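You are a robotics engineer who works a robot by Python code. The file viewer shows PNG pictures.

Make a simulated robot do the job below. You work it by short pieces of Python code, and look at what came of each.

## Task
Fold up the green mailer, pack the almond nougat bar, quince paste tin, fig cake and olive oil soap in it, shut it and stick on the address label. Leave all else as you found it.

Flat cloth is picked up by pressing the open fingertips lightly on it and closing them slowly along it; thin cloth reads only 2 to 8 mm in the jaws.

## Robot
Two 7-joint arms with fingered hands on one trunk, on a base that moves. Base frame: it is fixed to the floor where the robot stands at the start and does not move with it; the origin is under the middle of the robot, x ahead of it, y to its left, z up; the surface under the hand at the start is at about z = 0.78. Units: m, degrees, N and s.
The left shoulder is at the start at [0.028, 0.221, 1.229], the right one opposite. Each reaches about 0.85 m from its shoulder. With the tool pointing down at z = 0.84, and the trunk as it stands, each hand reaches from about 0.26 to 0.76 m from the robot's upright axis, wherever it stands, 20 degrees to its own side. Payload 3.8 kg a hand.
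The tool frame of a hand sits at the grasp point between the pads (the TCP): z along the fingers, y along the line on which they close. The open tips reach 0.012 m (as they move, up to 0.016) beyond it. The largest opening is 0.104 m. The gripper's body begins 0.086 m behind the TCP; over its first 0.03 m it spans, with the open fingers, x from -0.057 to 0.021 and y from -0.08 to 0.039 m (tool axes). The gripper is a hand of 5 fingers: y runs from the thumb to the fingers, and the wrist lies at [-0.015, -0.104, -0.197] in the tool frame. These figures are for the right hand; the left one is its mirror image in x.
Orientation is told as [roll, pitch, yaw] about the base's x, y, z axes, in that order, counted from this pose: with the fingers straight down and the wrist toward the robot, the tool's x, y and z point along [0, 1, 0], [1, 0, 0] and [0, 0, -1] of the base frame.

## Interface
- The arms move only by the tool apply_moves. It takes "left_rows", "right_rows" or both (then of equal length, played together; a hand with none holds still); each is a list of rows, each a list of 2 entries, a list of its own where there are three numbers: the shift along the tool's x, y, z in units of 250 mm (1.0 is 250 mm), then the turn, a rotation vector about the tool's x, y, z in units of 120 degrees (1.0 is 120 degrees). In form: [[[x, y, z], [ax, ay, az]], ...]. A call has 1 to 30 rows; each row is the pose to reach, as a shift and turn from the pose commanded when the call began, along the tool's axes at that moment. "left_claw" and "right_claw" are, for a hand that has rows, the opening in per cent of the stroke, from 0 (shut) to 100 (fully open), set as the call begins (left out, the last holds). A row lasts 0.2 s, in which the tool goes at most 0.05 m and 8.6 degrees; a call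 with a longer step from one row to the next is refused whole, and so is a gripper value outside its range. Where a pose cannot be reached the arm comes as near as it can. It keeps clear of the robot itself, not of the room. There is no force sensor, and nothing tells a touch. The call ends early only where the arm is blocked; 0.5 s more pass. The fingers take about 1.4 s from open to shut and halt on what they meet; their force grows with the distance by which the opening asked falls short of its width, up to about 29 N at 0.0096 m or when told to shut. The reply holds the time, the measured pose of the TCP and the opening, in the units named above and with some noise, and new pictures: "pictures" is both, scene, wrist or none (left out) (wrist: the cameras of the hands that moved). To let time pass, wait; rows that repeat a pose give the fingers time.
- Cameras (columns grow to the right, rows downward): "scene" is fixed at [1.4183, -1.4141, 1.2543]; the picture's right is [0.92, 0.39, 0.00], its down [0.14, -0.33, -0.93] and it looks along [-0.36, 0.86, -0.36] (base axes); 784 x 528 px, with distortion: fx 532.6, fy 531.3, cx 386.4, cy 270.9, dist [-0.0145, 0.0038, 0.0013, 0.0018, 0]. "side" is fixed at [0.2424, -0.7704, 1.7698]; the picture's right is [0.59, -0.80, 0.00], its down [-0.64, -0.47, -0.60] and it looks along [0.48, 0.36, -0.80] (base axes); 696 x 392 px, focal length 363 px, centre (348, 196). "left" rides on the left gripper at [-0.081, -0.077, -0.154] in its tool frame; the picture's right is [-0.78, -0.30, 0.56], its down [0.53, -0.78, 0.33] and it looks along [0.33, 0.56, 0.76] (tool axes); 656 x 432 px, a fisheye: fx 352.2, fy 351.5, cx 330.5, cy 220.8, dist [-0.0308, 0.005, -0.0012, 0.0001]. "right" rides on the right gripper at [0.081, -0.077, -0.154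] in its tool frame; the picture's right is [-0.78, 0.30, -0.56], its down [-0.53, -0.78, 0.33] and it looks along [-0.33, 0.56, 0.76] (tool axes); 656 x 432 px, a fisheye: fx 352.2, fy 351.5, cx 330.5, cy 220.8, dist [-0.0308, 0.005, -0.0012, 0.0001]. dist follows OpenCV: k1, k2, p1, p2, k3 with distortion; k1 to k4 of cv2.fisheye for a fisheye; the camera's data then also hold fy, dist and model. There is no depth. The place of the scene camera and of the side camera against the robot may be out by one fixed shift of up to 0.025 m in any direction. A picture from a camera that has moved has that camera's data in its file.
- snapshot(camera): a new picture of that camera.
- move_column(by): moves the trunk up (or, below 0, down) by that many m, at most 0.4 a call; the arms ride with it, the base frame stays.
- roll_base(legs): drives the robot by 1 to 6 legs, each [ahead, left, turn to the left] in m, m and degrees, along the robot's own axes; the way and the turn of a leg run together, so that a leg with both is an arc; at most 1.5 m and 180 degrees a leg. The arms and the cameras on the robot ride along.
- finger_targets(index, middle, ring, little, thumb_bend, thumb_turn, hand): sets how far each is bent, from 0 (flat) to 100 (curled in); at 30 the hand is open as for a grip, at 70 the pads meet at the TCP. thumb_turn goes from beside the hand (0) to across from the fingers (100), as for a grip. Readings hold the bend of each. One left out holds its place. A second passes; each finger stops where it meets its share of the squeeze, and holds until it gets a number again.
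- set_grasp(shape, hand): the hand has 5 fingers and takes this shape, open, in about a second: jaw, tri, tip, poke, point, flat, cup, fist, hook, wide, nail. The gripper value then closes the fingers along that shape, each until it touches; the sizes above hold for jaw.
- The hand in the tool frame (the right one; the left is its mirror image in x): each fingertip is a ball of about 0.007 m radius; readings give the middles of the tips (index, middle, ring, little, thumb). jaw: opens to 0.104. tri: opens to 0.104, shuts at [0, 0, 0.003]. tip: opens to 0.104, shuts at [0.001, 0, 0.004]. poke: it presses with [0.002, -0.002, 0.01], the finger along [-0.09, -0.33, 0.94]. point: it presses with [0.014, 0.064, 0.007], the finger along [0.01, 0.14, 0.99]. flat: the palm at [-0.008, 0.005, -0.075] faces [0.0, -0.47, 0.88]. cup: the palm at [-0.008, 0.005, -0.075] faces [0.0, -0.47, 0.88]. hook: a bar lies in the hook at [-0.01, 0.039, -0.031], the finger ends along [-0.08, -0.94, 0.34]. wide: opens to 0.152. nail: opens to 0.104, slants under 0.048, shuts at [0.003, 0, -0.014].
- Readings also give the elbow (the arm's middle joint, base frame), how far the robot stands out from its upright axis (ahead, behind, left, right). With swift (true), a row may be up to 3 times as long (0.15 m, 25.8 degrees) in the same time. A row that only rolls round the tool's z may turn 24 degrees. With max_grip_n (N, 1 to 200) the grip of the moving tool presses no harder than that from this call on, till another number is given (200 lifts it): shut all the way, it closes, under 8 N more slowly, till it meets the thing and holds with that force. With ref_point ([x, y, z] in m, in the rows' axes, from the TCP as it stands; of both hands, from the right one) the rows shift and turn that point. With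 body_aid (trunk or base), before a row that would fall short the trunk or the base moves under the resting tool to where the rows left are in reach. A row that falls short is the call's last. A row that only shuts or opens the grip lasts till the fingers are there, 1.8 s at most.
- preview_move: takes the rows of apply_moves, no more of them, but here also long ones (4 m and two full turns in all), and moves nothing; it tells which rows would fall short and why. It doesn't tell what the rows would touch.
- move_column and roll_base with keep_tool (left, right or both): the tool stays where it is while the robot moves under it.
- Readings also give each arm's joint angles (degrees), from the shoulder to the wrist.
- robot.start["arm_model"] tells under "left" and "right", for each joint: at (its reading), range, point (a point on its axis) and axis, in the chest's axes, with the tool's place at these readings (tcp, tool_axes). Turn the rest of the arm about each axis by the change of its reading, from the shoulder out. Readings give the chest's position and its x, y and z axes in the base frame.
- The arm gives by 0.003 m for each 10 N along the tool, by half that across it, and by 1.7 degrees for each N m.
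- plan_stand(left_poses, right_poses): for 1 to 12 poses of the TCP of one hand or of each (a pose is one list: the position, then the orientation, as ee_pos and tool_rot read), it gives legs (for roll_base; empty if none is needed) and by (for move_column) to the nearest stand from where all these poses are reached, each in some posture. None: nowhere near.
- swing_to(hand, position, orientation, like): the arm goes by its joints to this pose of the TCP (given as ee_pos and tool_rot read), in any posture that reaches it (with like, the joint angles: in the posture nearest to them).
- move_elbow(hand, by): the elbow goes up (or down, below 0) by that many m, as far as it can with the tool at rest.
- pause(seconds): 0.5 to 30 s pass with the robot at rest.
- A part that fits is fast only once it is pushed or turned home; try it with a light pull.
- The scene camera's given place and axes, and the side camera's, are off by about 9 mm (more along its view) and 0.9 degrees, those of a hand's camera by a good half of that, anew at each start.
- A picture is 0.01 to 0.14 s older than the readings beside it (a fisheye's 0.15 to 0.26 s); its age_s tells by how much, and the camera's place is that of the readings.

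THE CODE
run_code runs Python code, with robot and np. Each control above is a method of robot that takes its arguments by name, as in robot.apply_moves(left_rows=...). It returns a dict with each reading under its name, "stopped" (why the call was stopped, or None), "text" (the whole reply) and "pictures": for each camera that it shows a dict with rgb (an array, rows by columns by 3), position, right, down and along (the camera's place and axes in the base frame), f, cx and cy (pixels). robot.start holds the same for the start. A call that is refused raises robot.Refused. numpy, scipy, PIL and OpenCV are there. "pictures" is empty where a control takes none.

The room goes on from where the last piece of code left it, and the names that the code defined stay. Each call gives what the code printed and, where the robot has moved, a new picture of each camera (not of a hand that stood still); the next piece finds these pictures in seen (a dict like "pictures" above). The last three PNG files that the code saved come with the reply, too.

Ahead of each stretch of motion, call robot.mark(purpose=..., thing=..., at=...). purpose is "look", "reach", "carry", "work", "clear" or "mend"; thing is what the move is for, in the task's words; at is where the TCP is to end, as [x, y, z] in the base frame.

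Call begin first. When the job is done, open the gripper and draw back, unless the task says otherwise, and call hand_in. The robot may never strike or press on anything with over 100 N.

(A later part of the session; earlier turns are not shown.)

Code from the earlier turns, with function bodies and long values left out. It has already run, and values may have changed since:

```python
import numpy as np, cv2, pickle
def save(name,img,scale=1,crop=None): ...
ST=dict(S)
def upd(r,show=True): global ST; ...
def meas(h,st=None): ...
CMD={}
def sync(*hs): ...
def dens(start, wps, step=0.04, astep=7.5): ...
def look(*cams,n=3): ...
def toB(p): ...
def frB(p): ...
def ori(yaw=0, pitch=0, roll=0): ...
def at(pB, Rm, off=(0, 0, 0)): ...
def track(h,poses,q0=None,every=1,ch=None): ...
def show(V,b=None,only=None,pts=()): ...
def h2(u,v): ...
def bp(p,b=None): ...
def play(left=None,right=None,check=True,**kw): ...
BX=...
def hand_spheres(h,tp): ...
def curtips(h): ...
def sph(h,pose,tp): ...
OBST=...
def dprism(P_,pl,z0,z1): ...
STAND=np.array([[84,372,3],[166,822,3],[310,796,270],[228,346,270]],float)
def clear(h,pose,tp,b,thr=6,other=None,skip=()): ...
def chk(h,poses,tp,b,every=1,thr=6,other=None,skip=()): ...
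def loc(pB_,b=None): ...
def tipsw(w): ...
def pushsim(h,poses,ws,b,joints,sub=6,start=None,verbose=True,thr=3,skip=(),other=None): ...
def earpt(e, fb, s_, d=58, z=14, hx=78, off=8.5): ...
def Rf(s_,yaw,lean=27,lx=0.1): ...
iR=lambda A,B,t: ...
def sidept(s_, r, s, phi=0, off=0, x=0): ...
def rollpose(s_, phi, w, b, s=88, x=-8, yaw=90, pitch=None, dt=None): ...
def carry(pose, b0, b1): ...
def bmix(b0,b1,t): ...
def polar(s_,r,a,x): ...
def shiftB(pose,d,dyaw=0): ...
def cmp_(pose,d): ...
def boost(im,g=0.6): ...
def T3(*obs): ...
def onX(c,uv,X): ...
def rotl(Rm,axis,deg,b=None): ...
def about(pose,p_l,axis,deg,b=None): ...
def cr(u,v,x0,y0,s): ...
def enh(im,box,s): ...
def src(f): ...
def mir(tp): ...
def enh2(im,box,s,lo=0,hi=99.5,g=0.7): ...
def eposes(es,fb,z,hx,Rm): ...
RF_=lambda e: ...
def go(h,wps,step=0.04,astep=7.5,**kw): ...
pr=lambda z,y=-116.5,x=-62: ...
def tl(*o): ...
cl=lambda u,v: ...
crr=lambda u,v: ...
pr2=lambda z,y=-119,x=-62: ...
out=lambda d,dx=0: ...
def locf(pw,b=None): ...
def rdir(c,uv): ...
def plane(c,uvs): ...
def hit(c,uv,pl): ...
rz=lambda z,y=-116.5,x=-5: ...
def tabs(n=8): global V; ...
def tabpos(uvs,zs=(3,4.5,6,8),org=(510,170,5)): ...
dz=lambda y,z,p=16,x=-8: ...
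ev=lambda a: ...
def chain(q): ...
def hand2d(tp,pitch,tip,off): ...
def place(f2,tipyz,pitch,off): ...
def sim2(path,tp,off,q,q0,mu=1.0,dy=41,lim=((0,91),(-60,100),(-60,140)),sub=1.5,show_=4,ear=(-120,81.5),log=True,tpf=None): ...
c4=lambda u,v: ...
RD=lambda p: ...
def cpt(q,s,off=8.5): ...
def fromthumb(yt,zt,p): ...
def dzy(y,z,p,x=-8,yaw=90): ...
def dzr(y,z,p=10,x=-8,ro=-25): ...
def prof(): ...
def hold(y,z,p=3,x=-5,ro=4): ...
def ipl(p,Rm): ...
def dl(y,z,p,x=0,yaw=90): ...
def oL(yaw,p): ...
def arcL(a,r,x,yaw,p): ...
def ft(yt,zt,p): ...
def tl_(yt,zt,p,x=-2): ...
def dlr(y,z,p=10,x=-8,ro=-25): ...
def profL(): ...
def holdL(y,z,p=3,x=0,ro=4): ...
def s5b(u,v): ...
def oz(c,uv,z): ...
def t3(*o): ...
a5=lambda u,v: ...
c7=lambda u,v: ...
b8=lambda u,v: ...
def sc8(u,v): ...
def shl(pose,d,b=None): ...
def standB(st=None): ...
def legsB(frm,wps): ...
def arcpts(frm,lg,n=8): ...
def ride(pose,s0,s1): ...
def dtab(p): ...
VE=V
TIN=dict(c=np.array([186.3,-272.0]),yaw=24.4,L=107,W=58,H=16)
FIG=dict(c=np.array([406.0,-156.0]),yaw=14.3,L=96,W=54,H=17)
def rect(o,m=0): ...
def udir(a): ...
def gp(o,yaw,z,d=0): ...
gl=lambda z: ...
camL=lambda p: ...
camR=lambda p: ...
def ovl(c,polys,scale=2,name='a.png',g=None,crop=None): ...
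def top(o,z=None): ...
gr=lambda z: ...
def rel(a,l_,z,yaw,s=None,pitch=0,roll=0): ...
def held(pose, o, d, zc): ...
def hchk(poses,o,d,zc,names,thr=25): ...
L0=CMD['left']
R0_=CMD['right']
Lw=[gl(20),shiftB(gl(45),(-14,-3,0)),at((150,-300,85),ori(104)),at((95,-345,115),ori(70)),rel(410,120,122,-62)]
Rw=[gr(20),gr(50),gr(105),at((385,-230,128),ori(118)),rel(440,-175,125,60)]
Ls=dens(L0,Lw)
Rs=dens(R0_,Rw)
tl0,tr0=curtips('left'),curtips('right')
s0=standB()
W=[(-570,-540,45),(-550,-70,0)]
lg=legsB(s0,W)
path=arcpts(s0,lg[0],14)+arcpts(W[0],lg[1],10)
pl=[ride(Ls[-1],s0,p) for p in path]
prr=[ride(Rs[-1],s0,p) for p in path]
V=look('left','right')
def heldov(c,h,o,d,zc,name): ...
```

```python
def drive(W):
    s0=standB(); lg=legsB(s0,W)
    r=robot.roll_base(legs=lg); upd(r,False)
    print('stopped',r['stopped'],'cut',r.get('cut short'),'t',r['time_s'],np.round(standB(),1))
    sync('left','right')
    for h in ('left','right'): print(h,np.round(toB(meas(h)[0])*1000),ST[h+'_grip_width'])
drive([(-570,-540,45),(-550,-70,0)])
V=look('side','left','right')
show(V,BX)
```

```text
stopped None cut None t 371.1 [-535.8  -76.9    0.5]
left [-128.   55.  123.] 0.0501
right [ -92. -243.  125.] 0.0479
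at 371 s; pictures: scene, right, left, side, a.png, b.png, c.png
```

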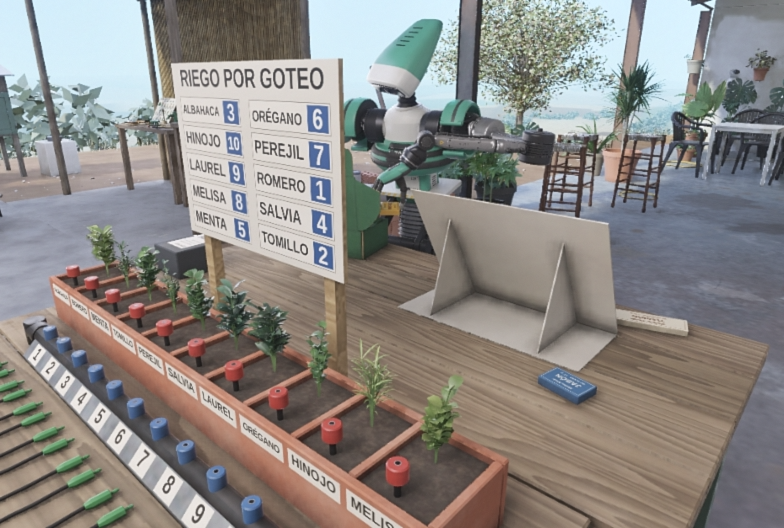

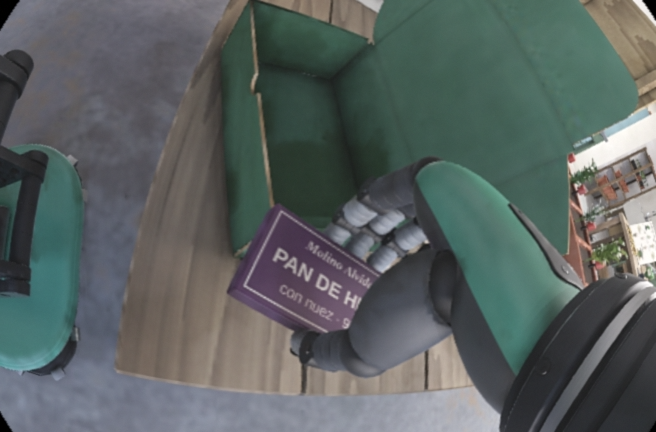

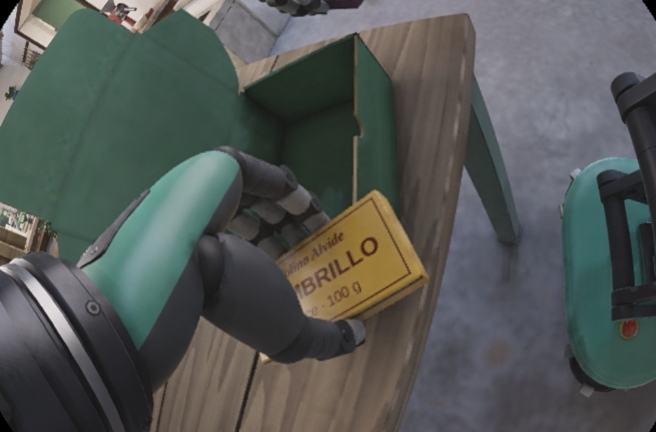

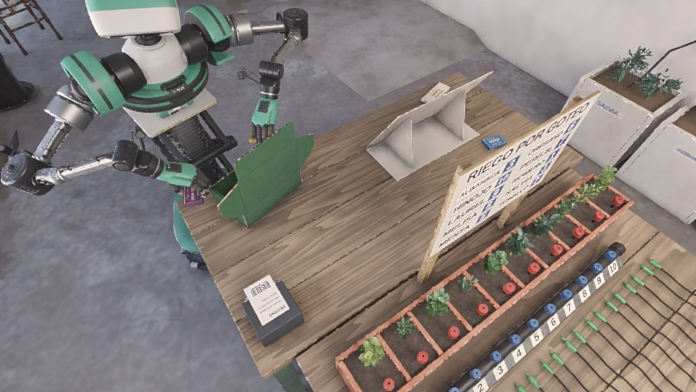

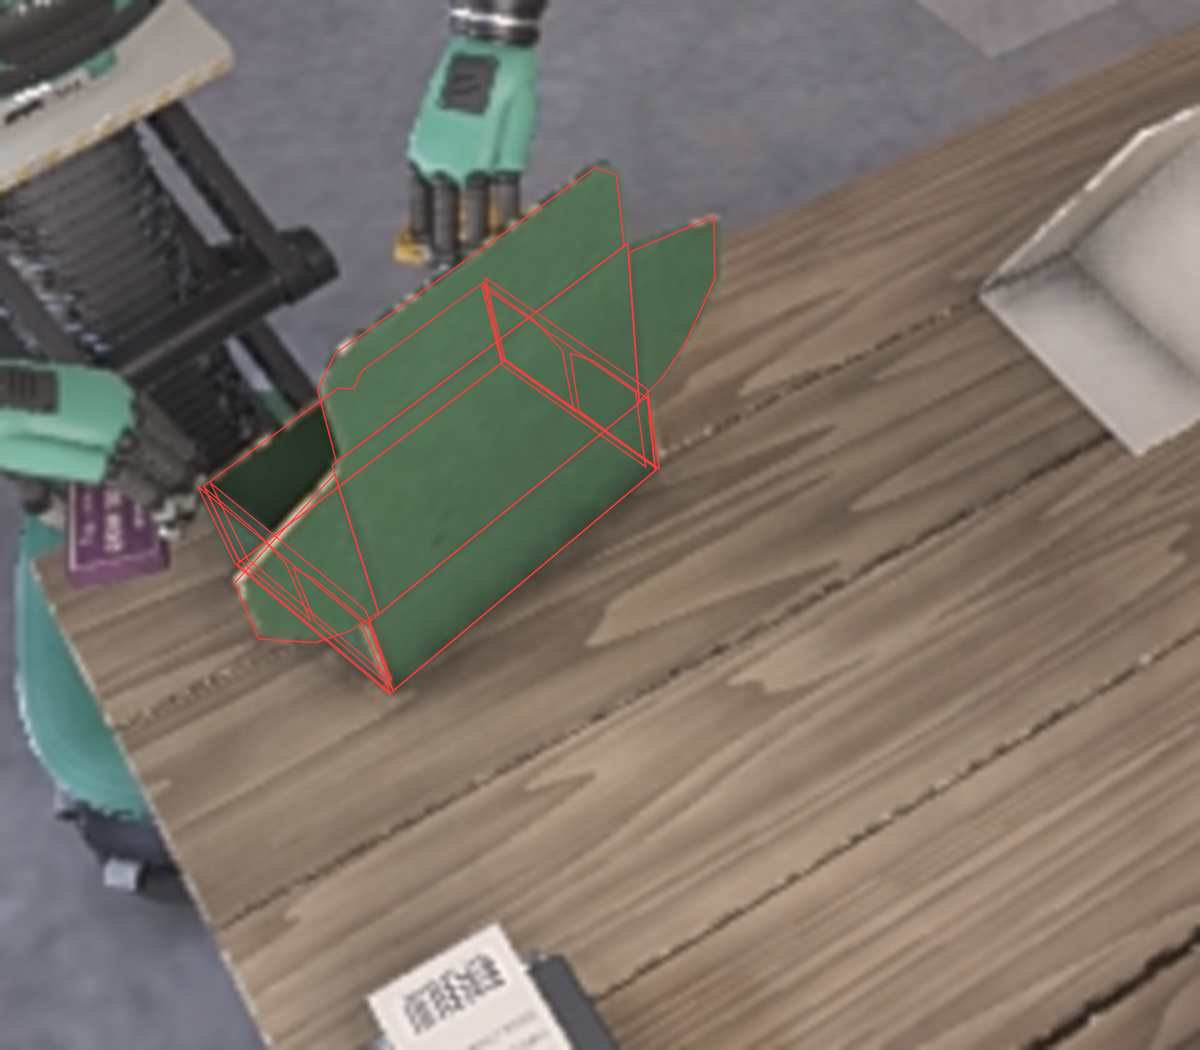

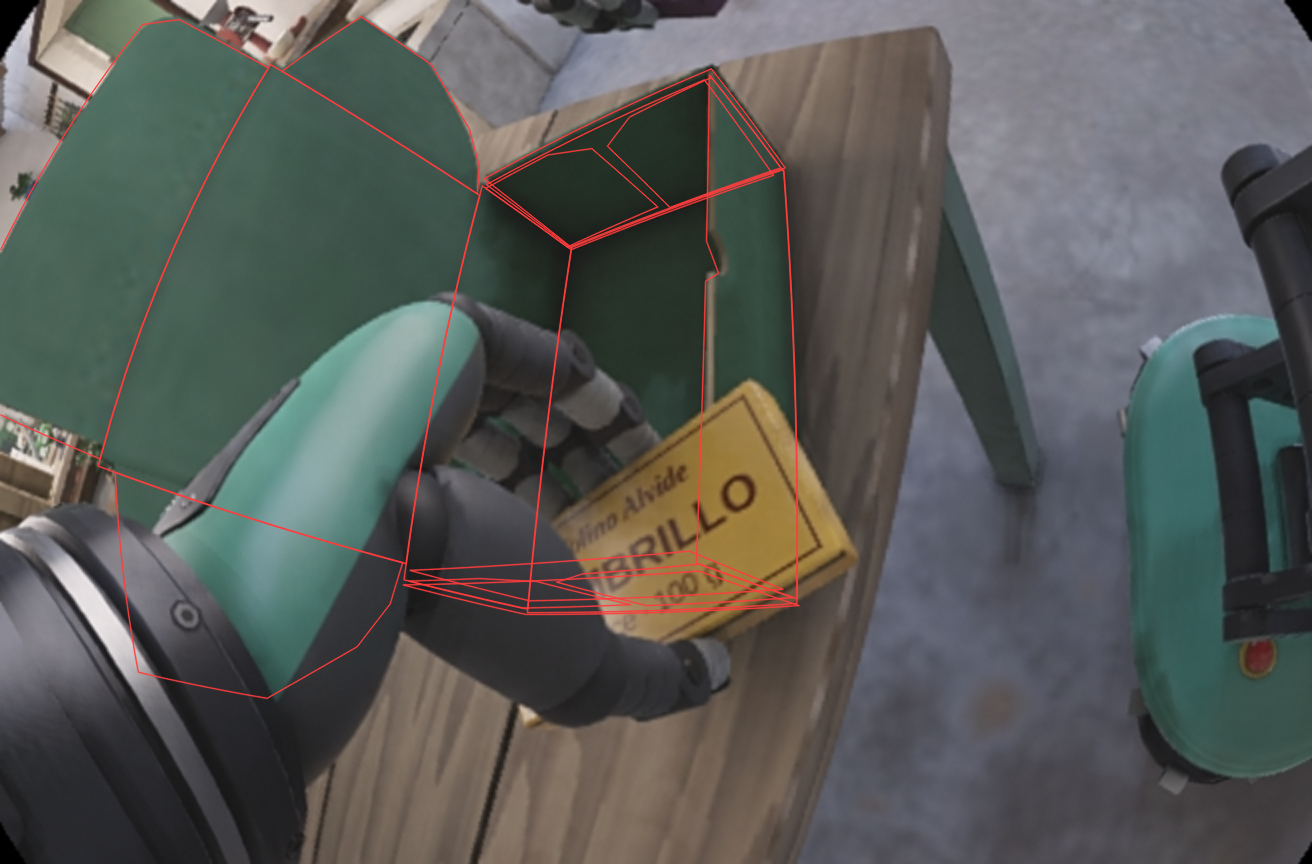

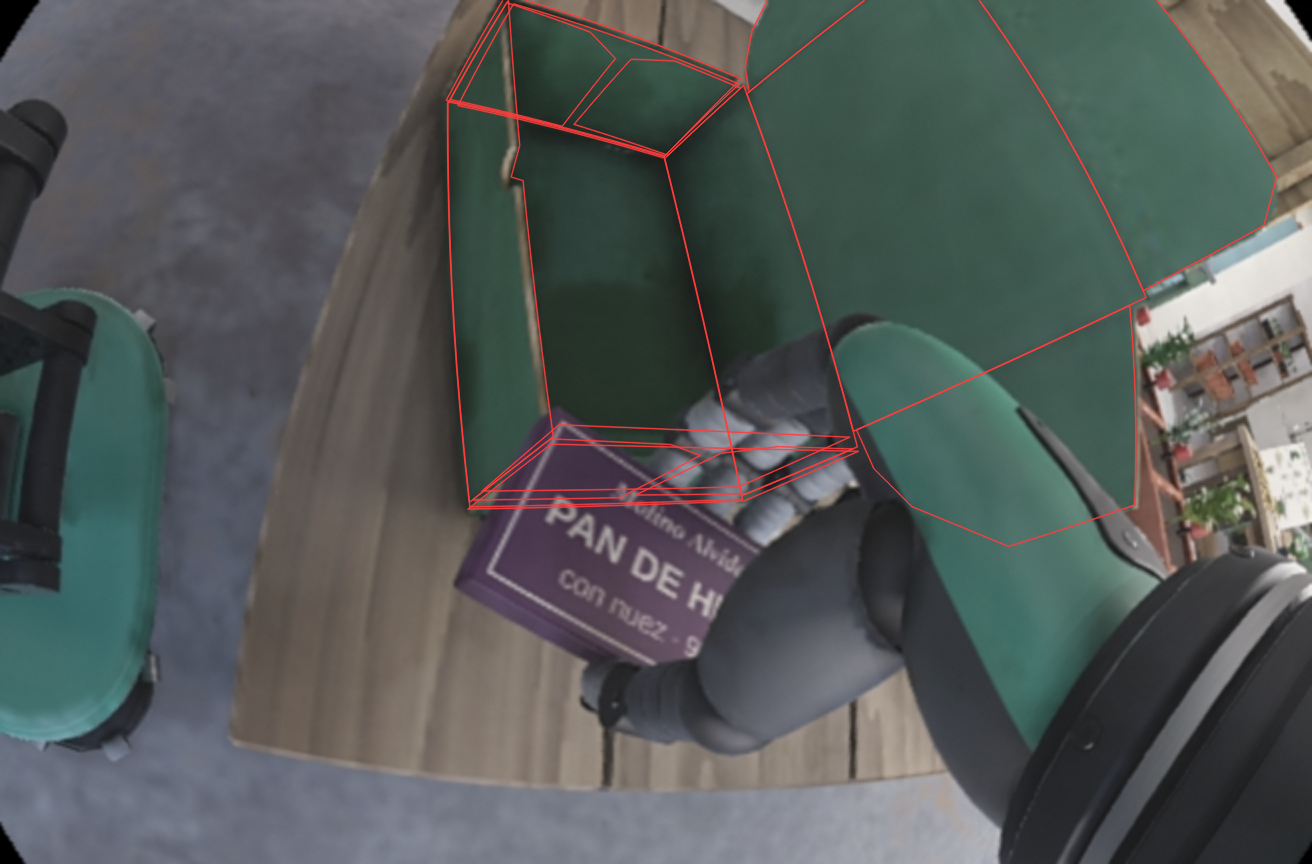

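```python
def lp(x,y,z,yaw,pitch=0,roll=0,b=None):
    b=b or BX
    p=np.array([b['x'],b['y']])+x*udir(b['yaw'])+y*udir(b['yaw']+90)
    return at((p[0],p[1],z),ori(b['yaw']+yaw,pitch,roll))
def opn(tp,d):
    t=np.array(tp,float).copy(); t[:4,1]+=d; t[4,1]-=d; return t
tl0,tr0=curtips('left'),curtips('right')
print(ST['right_bend'],np.round(tr0,1))
for y in (-38,-44,-50):
    print(y,clear('right',lp(0,y,17,90),opn(tr0,8),BX,thr=12,skip=('table','base')))
    print(-y,clear('left',lp(0,-y,17,-90),opn(tl0,8),BX,thr=12,skip=('table','base')))
hsR=hand_spheres('right',tr0); print(hsR)
```

```text
m', 'palm',
       'palm', 'palm', 'palm', 'palm', 'palm', 'palm', 'thumb1', 'thumb1', 'thumb1', 'thumb1', 'thumb1', 'thumb1', 'thumb1', 'thumb1', 'thumb2', 'thumb2', 'thumb2',
       'thumb2', 'thumb2', 'thumb2', 'thumb2', 'thumb2', 'thumb2', 'thumbT', 'flange', 'flange', 'flange', 'flange', 'flange', 'flange', 'wrist', 'cam', 'cam', 'cam',
       'cam', 'cam', 'cam', 'cam', 'cam', 'cam', 'cam', 'cam', 'cam', 'cam'], dtype='<U7'), array([[   9.    ,   28.    ,  -78.    ],
       [   8.7767,   30.3998,  -71.7337],
       [   8.5535,   32.7996,  -65.4674],
       [   8.3302,   35.1995,  -59.2011],
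       [   8.107 ,   37.5993,  -52.9348],
       [   7.8837,   39.9991,  -46.6684],
       [   7.6605,   42.3989,  -40.4021],
       [   7.4372,   44.7987,  -34.1358],
       [   7.4372,   44.7987,  -34.1358],
       [   7.2233,   42.5269,  -27.9861],
       [   7.0093,   40.2551,  -21.8364],
       [   6.7954,   37.9833,  -15.6866],
       [   6.5814,   35.7115,   -9.5369],
       [   6.3674,   33.4397,   -3.3872],
       [   6.1   ,   30.6   ,    4.3   ],
       [   9.    ,   22.    ,  -84.    ],
       [   8.4792,   16.4167,  -86.6667],
       [   7.9583,   10.8333,  -89.3333],
       [   7.4375,    5.25  ,  -92.    ],
       [   6.9167,   -0.3333,  -94.6667],
       [   6.3958,   -5.9167,  -97.3333],
       [   5.875 ,  -11.5   , -100.    ],
       [   5.3542,  -17.0833, -102.6667],
       [   4.8333,  -22.6667, -105.3333],
       [   4.3125,  -28.25  , -108.    ],
       [   3.7917,  -33.8333, -110.6667],
       [   3.2708,  -39.4167, -113.3333],
       [   2.75  ,  -45.    , -116.    ],
       [ -11.    ,   32.    ,  -80.    ],
       [ -10.9855,   34.7767,  -73.8868],
       [ -10.971 ,   37.5534,  -67.7736],
       [ -10.9566,   40.3302,  -61.6604],
       [ -10.9421,   43.1069,  -55.5472],
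       [ -10.9276,   45.8836,  -49.434 ],
       [ -10.9131,   48.6603,  -43.3208],
       [ -10.8987,   51.437 ,  -37.2076],
       [ -10.8987,   51.437 ,  -37.2076],
       [ -10.8855,   48.6321,  -31.7533],
       [ -10.8724,   45.8271,  -26.2989],
       [ -10.8592,   43.0222,  -20.8446],
       [ -10.846 ,   40.2173,  -15.3902],
       [ -10.8329,   37.4123,   -9.9359],
       [ -10.8197,   34.6074,   -4.4815],
       [ -10.8   ,   30.4   ,    3.7   ],
       [ -11.    ,   26.    ,  -86.    ],
       [ -11.1042,   20.0833,  -88.5   ],
       [ -11.2083,   14.1667,  -91.    ],
       [ -11.3125,    8.25  ,  -93.5   ],
       [ -11.4167,    2.3333,  -96.    ],
       [ -11.5208,   -3.5833,  -98.5   ],
       [ -11.625 ,   -9.5   , -101.    ],
       [ -11.7292,  -15.4167, -103.5   ],
       [ -11.8333,  -21.3333, -106.    ],
       [ -11.9375,  -27.25  , -108.5   ],
       [ -12.0417,  -33.1667, -111.    ],
       [ -12.1458,  -39.0833, -113.5   ],
       [ -12.25  ,  -45.    , -116.    ],
       [ -29.    ,   27.    ,  -79.    ],
       [ -28.8792,   30.2768,  -73.1412],
       [ -28.7583,   33.5537,  -67.2824],
       [ -28.6375,   36.8305,  -61.4236],
       [ -28.5166,   40.1074,  -55.5648],
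       [ -28.3958,   43.3842,  -49.706 ],
       [ -28.2749,   46.661 ,  -43.8472],
       [ -28.1541,   49.9379,  -37.9884],
       [ -28.1541,   49.9379,  -37.9884],
       [ -28.0334,   46.7478,  -31.8943],
       [ -27.9128,   43.5578,  -25.8001],
       [ -27.7921,   40.3677,  -19.706 ],
       [ -27.6715,   37.1776,  -13.6118],
       [ -27.5508,   33.9876,   -7.5177],
       [ -27.4   ,   30.    ,    0.1   ],
       [ -29.    ,   21.    ,  -85.    ],
       [ -28.7292,   15.5   ,  -87.5833],
       [ -28.4583,   10.    ,  -90.1667],
       [ -28.1875,    4.5   ,  -92.75  ],
       [ -27.9167,   -1.    ,  -95.3333],
       [ -27.6458,   -6.5   ,  -97.9167],
       [ -27.375 ,  -12.    , -100.5   ],
       [ -27.1042,  -17.5   , -103.0833],
       [ -26.8333,  -23.    , -105.6667],
       [ -26.5625,  -28.5   , -108.25  ],
       [ -26.2917,  -34.    , -110.8333],
       [ -26.0208,  -39.5   , -113.4167],
       [ -25.75  ,  -45.    , -116.    ],
       [ -46.    ,   18.    ,  -84.    ],
       [ -45.7063,   20.1603,  -77.7   ],
       [ -45.4127,   22.3206,  -71.4   ],
       [ -45.119 ,   24.4809,  -65.1   ],
       [ -44.8253,   26.6412,  -58.8   ],
       [ -44.5317,   28.8015,  -52.5   ],
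       [ -44.238 ,   30.9619,  -46.2   ],
       [ -44.238 ,   30.9619,  -46.2   ],
       [ -43.9304,   31.3895,  -39.22  ],
       [ -43.6228,   31.8171,  -32.24  ],
       [ -43.3152,   32.2447,  -25.26  ],
       [ -43.0076,   32.6724,  -18.28  ],
       [ -42.7   ,   33.1   ,  -11.3   ],
       [ -46.    ,   12.    ,  -90.    ],
       [ -45.25  ,    6.3   ,  -92.6   ],
       [ -44.5   ,    0.6   ,  -95.2   ],
       [ -43.75  ,   -5.1   ,  -97.8   ],
       [ -43.    ,  -10.8   , -100.4   ],
       [ -42.25  ,  -16.5   , -103.    ],
       [ -41.5   ,  -22.2   , -105.6   ],
       [ -40.75  ,  -27.9   , -108.2   ],
       [ -40.    ,  -33.6   , -110.8   ],
       [ -39.25  ,  -39.3   , -113.4   ],
       [ -38.5   ,  -45.    , -116.    ],
       [   2.    ,  -28.    ,  -92.    ],
       [   1.8571,  -29.459 ,  -85.7657],
       [   1.7143,  -30.9181,  -79.5314],
       [   1.5714,  -32.3771,  -73.2971],
       [   1.4286,  -33.8362,  -67.0629],
       [   1.2857,  -35.2952,  -60.8286],
       [   1.1429,  -36.7543,  -54.5943],
       [   1.    ,  -38.2133,  -48.36  ],
       [   1.    ,  -38.2133,  -48.36  ],
       [   0.9088,  -38.5877,  -42.2999],
       [   0.8176,  -38.962 ,  -36.2398],
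       [   0.7264,  -39.3364,  -30.1797],
       [   0.6352,  -39.7107,  -24.1196],
       [   0.544 ,  -40.0851,  -18.0595],
       [   0.544 ,  -40.0851,  -18.0595],
       [   0.4236,  -38.6553,  -10.8287],
       [   0.3032,  -37.2255,   -3.5978],
       [   0.2   ,  -36.    ,    2.6   ],
       [ -15.    ,  -57.    , -133.    ],
       [ -15.    ,  -61.2   , -138.8   ],
       [ -15.    ,  -65.4   , -144.6   ],
       [ -15.    ,  -69.6   , -150.4   ],
       [ -15.    ,  -73.8   , -156.2   ],
       [ -15.    ,  -78.    , -162.    ],
       [ -15.    , -104.    , -197.    ],
       [  85.    ,  -83.    , -163.    ],
       [  85.    ,  -83.    , -163.    ],
       [  78.6364,  -83.1818, -164.0909],
       [  72.2727,  -83.3636, -165.1818],
       [  65.9091,  -83.5455, -166.2727],
       [  59.5455,  -83.7273, -167.3636],
       [  53.1818,  -83.9091, -168.4545],
       [  46.8182,  -84.0909, -169.5455],
       [  40.4545,  -84.2727, -170.6364],
       [  34.0909,  -84.4545, -171.7273],
       [  27.7273,  -84.6364, -172.8182],
       [  21.3636,  -84.8182, -173.9091],
       [  15.    ,  -85.    , -175.    ]]), array([10.    ,  9.9286,  9.8571,  9.7857,  9.7143,  9.6429,  9.5714,  9.5   ,  9.5   ,  9.2   ,  8.9   ,  8.6   ,  8.3   ,  8.    ,  7.5   , 14.    , 14.0833, 14.1667,
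       14.25  , 14.3333, 14.4167, 14.5   , 14.5833, 14.6667, 14.75  , 14.8333, 14.9167, 15.    , 10.    ,  9.9286,  9.8571,  9.7857,  9.7143,  9.6429,  9.5714,  9.5   ,
        9.5   ,  9.25  ,  9.    ,  8.75  ,  8.5   ,  8.25  ,  8.    ,  7.5   , 14.    , 14.0833, 14.1667, 14.25  , 14.3333, 14.4167, 14.5   , 14.5833, 14.6667, 14.75  ,
       14.8333, 14.9167, 15.    , 10.    ,  9.9286,  9.8571,  9.7857,  9.7143,  9.6429,  9.5714,  9.5   ,  9.5   ,  9.2   ,  8.9   ,  8.6   ,  8.3   ,  8.    ,  7.5   ,
       14.    , 14.0833, 14.1667, 14.25  , 14.3333, 14.4167, 14.5   , 14.5833, 14.6667, 14.75  , 14.8333, 14.9167, 15.    , 10.    ,  9.9167,  9.8333,  9.75  ,  9.6667,
        9.5833,  9.5   ,  9.5   ,  9.125 ,  8.75  ,  8.375 ,  8.    ,  7.5   , 14.    , 14.1   , 14.2   , 14.3   , 14.4   , 14.5   , 14.6   , 14.7   , 14.8   , 14.9   ,
       15.    , 15.    , 14.5714, 14.1429, 13.7143, 13.2857, 12.8571, 12.4286, 12.    , 10.5   , 10.3   , 10.1   ,  9.9   ,  9.7   ,  9.5   ,  9.    ,  8.5   ,  8.    ,
        7.5   , 31.    , 31.    , 31.    , 31.    , 31.    , 31.    , 48.    , 23.    ,  5.    ,  5.    ,  5.    ,  5.    ,  5.    ,  5.    ,  5.    ,  5.    ,  5.    ,
        5.    ,  5.    ,  5.    ]))
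at 371 s; pictures: none, as the robot has not moved
```

```python
print(ST['right_bend'],np.round(tr0,1).tolist())
for y in (-38,-44,-50):
    print(y,clear('right',lp(0,y,17,90),opn(tr0,8),BX,thr=14,skip=('table','base')))
    print(-y,clear('left',lp(0,-y,17,-90),opn(tl0,8),BX,thr=14,skip=('table','base')))
print(clear('right',lp(0,0,33,0),opn(tr0,8),BX,thr=18,skip=('table','base')))
print(clear('right',lp(-8,0,33,0),opn(tr0,8),BX,thr=18,skip=('table','base')))
```

```text
[52.0, 52.0, 52.0, 51.0, 49.0, 100.0] [[6.1, 30.6, 4.3], [-10.8, 30.4, 3.7], [-27.4, 30.0, 0.1], [-42.7, 33.1, -11.3], [0.2, -36.0, 2.6]]
-38 {}
38 {}
-44 {}
44 {}
-50 {'thumb2/iR': 10, 'thumb1/iR': 12, 'thumbT/iR': 13}
50 {'thumb2/iL': 10, 'thumb1/iL': 12, 'thumbT/iL': 13}
{'middle1/Bk': 17, 'middle2/Bk': 17}
{'thumb2/F': 15, 'thumb1/F': 17}
at 371 s; pictures: none, as the robot has not moved
```

```python
R0_=CMD['right'];L0=CMD['left']
Rw=[lp(-25,-95,124,80),lp(-2,-46,112,90),lp(0,-42,80,90),lp(0,-42,26,90),lp(0,-42,18.5,90)]
Rs=dens(R0_,Rw); print(len(Rs))
chk('right',Rs,tr0,BX,thr=14,skip=('table','base'))
def hbox(poses,o,d,zc,thr=12):
    for k,p in enumerate(poses):
        P_=np.array([loc(q) for q in held(p,o,d,zc)]); m=99
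        for q in P_:
            dz_=max(q[2]-90,0); dxy=min(abs(abs(q[0])-78) if abs(q[1])<125 else 99,abs(abs(q[1])-119)-5 if abs(q[0])<82 else 99)
            m=min(m,np.hypot(dz_,max(dxy,0)), 78-q[0] if abs(q[1])<190 else 99)
        if m<thr: print('held/box',k,int(m))
hbox(Rs,FIG,-4,14)
def hh(pL,pR,tL,tR):
    a=sph('left',pL,tL); b_=sph('right',pR,tR)
    A,ra=a[-2],a[-1]; B_,rb=b_[-2],b_[-1]
    return np.min(np.linalg.norm(A[:,None]-B_[None],axis=2)-ra[:,None]-rb[None])
x_=sph('left',L0,tl0); print([np.shape(v) for v in x_], np.round(x_[-2][0],3))
print([int(hh(L0,p,tl0,tr0)) for p in Rs])
```

```text
10
[(147,), (147, 3), (147,)] [-122.278   26.472  201.135]
[176, 156, 136, 118, 97, 78, 84, 92, 100, 104]
at 371 s; pictures: none, as the robot has not moved
```

```python
robot.mark(purpose='carry',thing='fig cake',at=[float(v) for v in Rs[-1][0]])
play(right=Rs)
print(np.round(loc(toB(meas('right')[0])*1000),1),ST['right_grip_width'])
V=look('left','right')
FB=dict(FIG,c=(bp((4,-44,0)))[:2],yaw=BX['yaw'])
ovl(V['left'],[top(FB,22),top(FB,5)],2,'a.png',g=0.7);ovl(V['right'],[top(FB,22),top(FB,5)],2,'b.png',g=0.7)
```

```text
right t=373.6 pos [ 0.649  -0.0741  0.7974] err mm [ 3.4 -0.1 -0.1] ang 0.1 w 0.0479 q [59.0, 29.0, -49.8, 89.6, 81.3, -78.9, -50.4]
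[ -0.1 -38.6  18.4] 0.0479
at 374 s; pictures: scene, right, side, a.png, b.png
```

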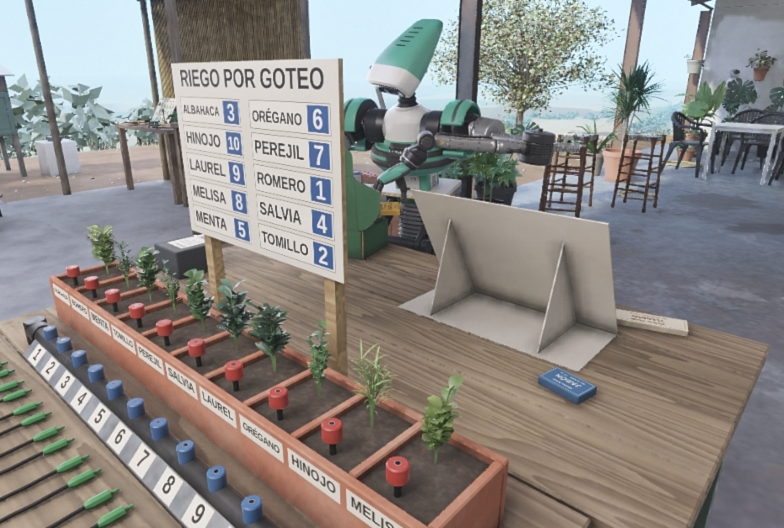

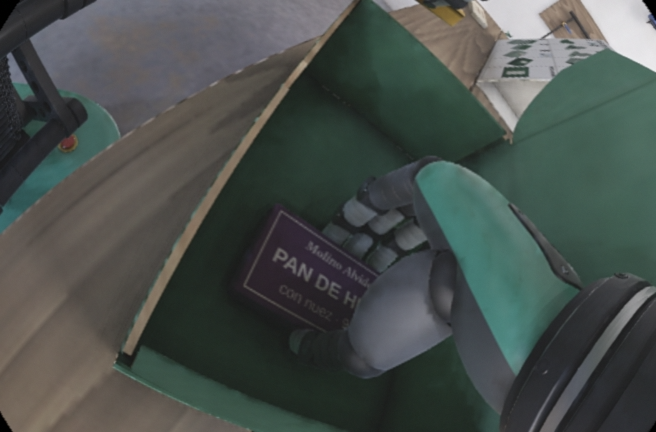

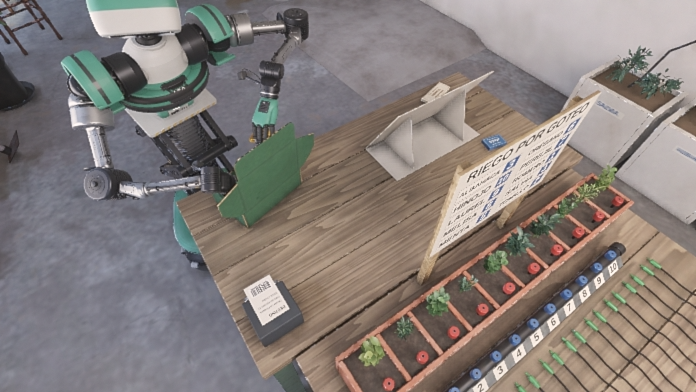

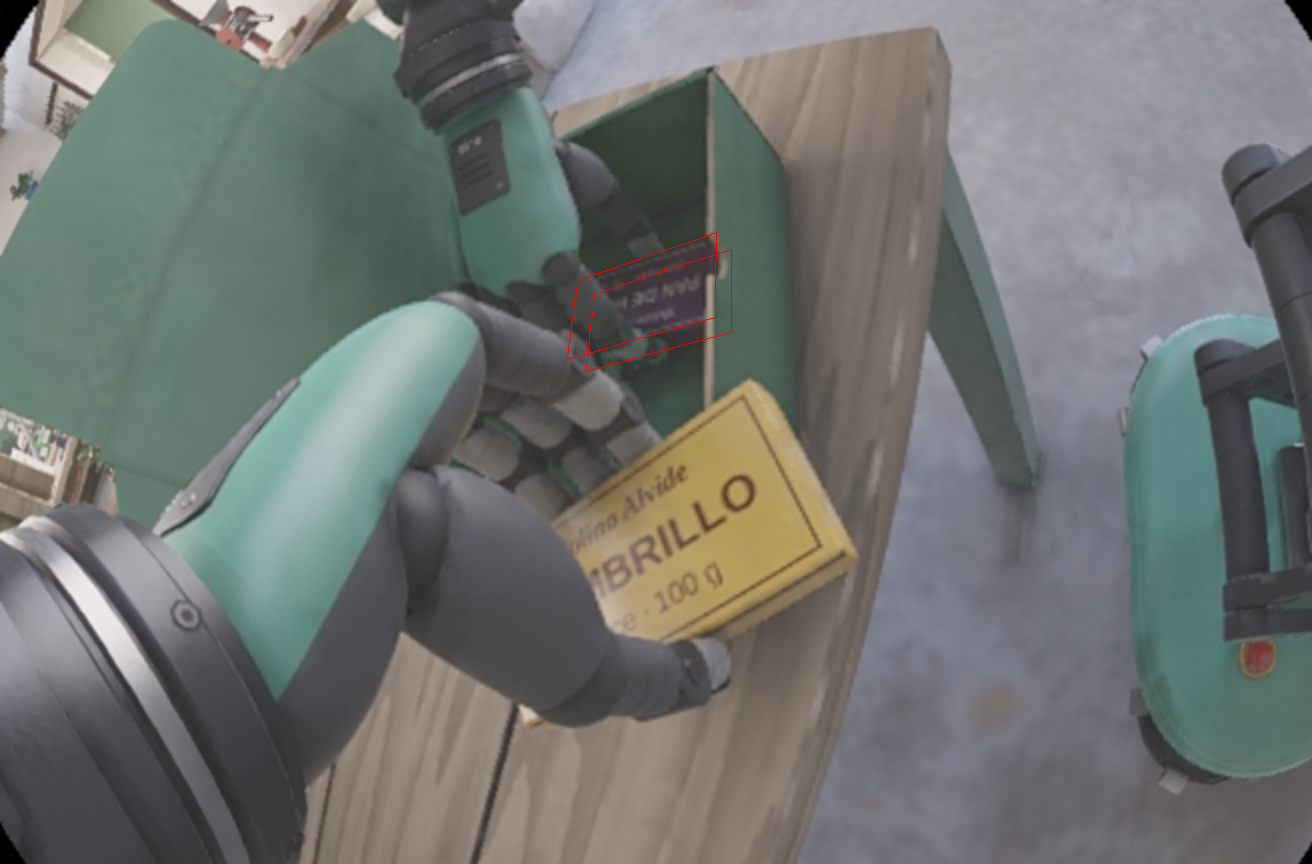

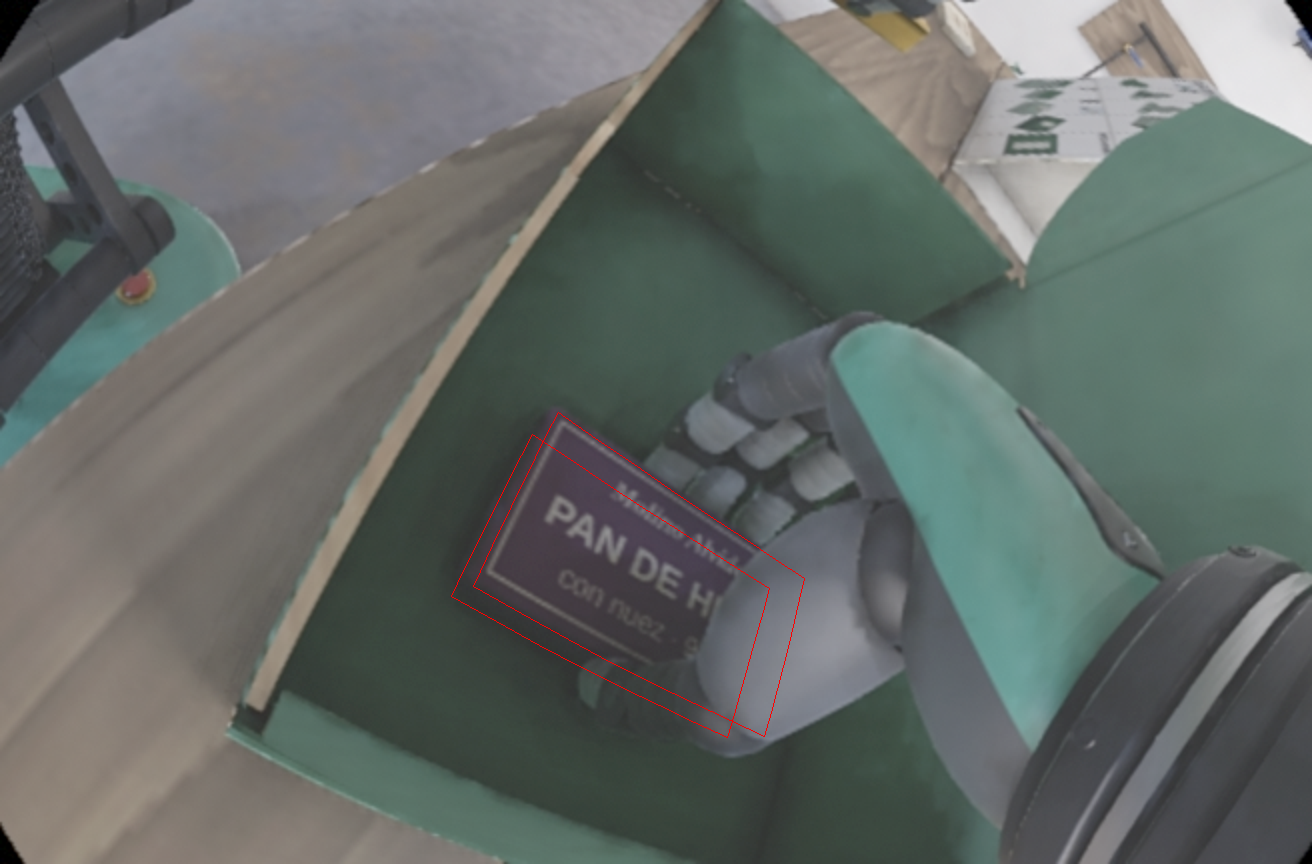

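```python
STAND[:]=np.array([[80,350,3],[145,755,3],[308,733,270],[243,328,270]],float)
robot.mark(purpose='clear',thing='fig cake',at=[float(v) for v in rel(420,-200,122,55)[0]])
play(right=[lp(0,-42,17.8,90)],rc=66)
print(np.round(curtips('right'),1).tolist())
tr1=curtips('right')
R0_=CMD['right'];L0=CMD['left']
Rs=dens(R0_,[lp(0,-42,30,90),lp(-2,-44,108,90),lp(-35,-120,124,75),rel(420,-200,122,55)])
Ls=dens(L0,[lp(-30,85,122,-82),lp(-2,46,110,-90),lp(0,42,80,-90),lp(0,42,26,-90),lp(0,42,18,-90)])
Ls=[L0]*4+Ls
n=max(len(Ls),len(Rs)); Rs=Rs+[Rs[-1]]*(n-len(Rs))
print(len(Ls),[int(hh(a,b_,tl0,tr1)) for a,b_ in zip(Ls,Rs)])
chk('right',Rs,tr1,BX,thr=12,skip=('table','base'));chk('left',Ls,tl0,BX,thr=12,skip=('table','base')); hbox(Ls,TIN,4,14)
```

```text
right t=374.8 pos [ 0.649 -0.074  0.798] err mm [ 3.4 -0.   1.2] ang 0.1 w 0.0689 q [59.0, 28.9, -49.9, 89.6, 81.2, -78.9, -50.3]
[[5.4, 40.9, 3.7], [-10.9, 41.0, 4.0], [-27.6, 41.3, 0.1], [-41.5, 40.8, -11.6], [0.3, -42.9, 3.7]]
13 [99, 85, 73, 92, 94, 102, 109, 116, 126, 156, 163, 170, 173]
at 375 s; pictures: scene, right, side
```

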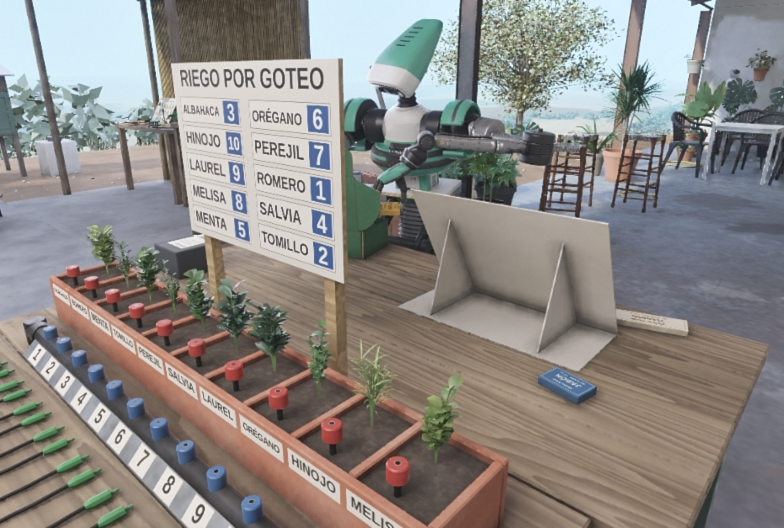

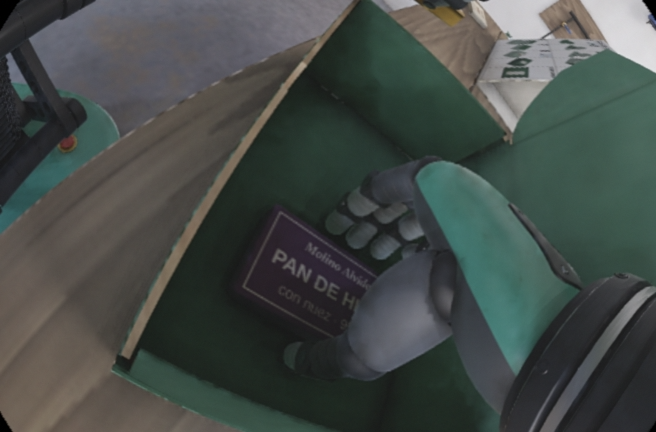

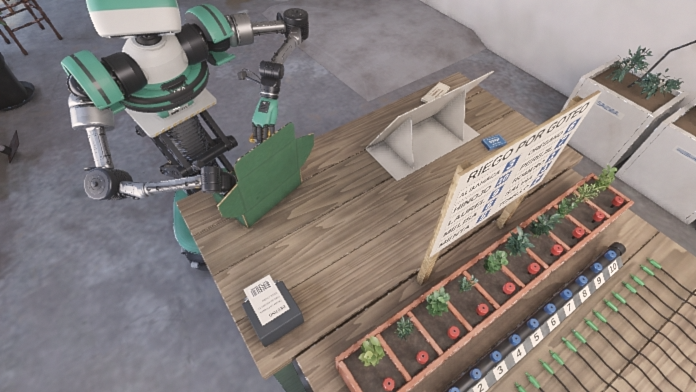

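```python
robot.mark(purpose='carry',thing='quince paste tin',at=[float(v) for v in Ls[-1][0]])
play(left=Ls,right=Rs)
print(np.round(loc(toB(meas('left')[0])*1000),1),ST['left_grip_width'])
V=look('left','right')
TB=dict(TIN,c=(bp((4,44,0)))[:2],yaw=BX['yaw']); FB=dict(FIG,c=(bp((4,-41,0)))[:2],yaw=BX['yaw'])
ovl(V['left'],[top(FB,22),top(TB,21)],2,'a.png',g=0.7);ovl(V['right'],[top(FB,22),top(TB,21)],2,'b.png',g=0.7)
```

```text
left t=378.5 pos [ 0.7305 -0.0788  0.7966] err mm [ 1.1  0.2 -0.4] ang 0.3 w 0.0502 q [77.1, 41.6, -76.8, 95.6, 94.9, -58.7, -40.7]
right t=378.5 pos [0.4957 0.0343 0.9011] err mm [4.2 0.3 0.1] ang 0.2 w 0.071 q [36.5, 77.1, -22.5, 130.4, 90.0, -63.7, -11.0]
[-0.3 43.  17.6] 0.0502
at 379 s; pictures: scene, right, left, side, a.png, b.png
```

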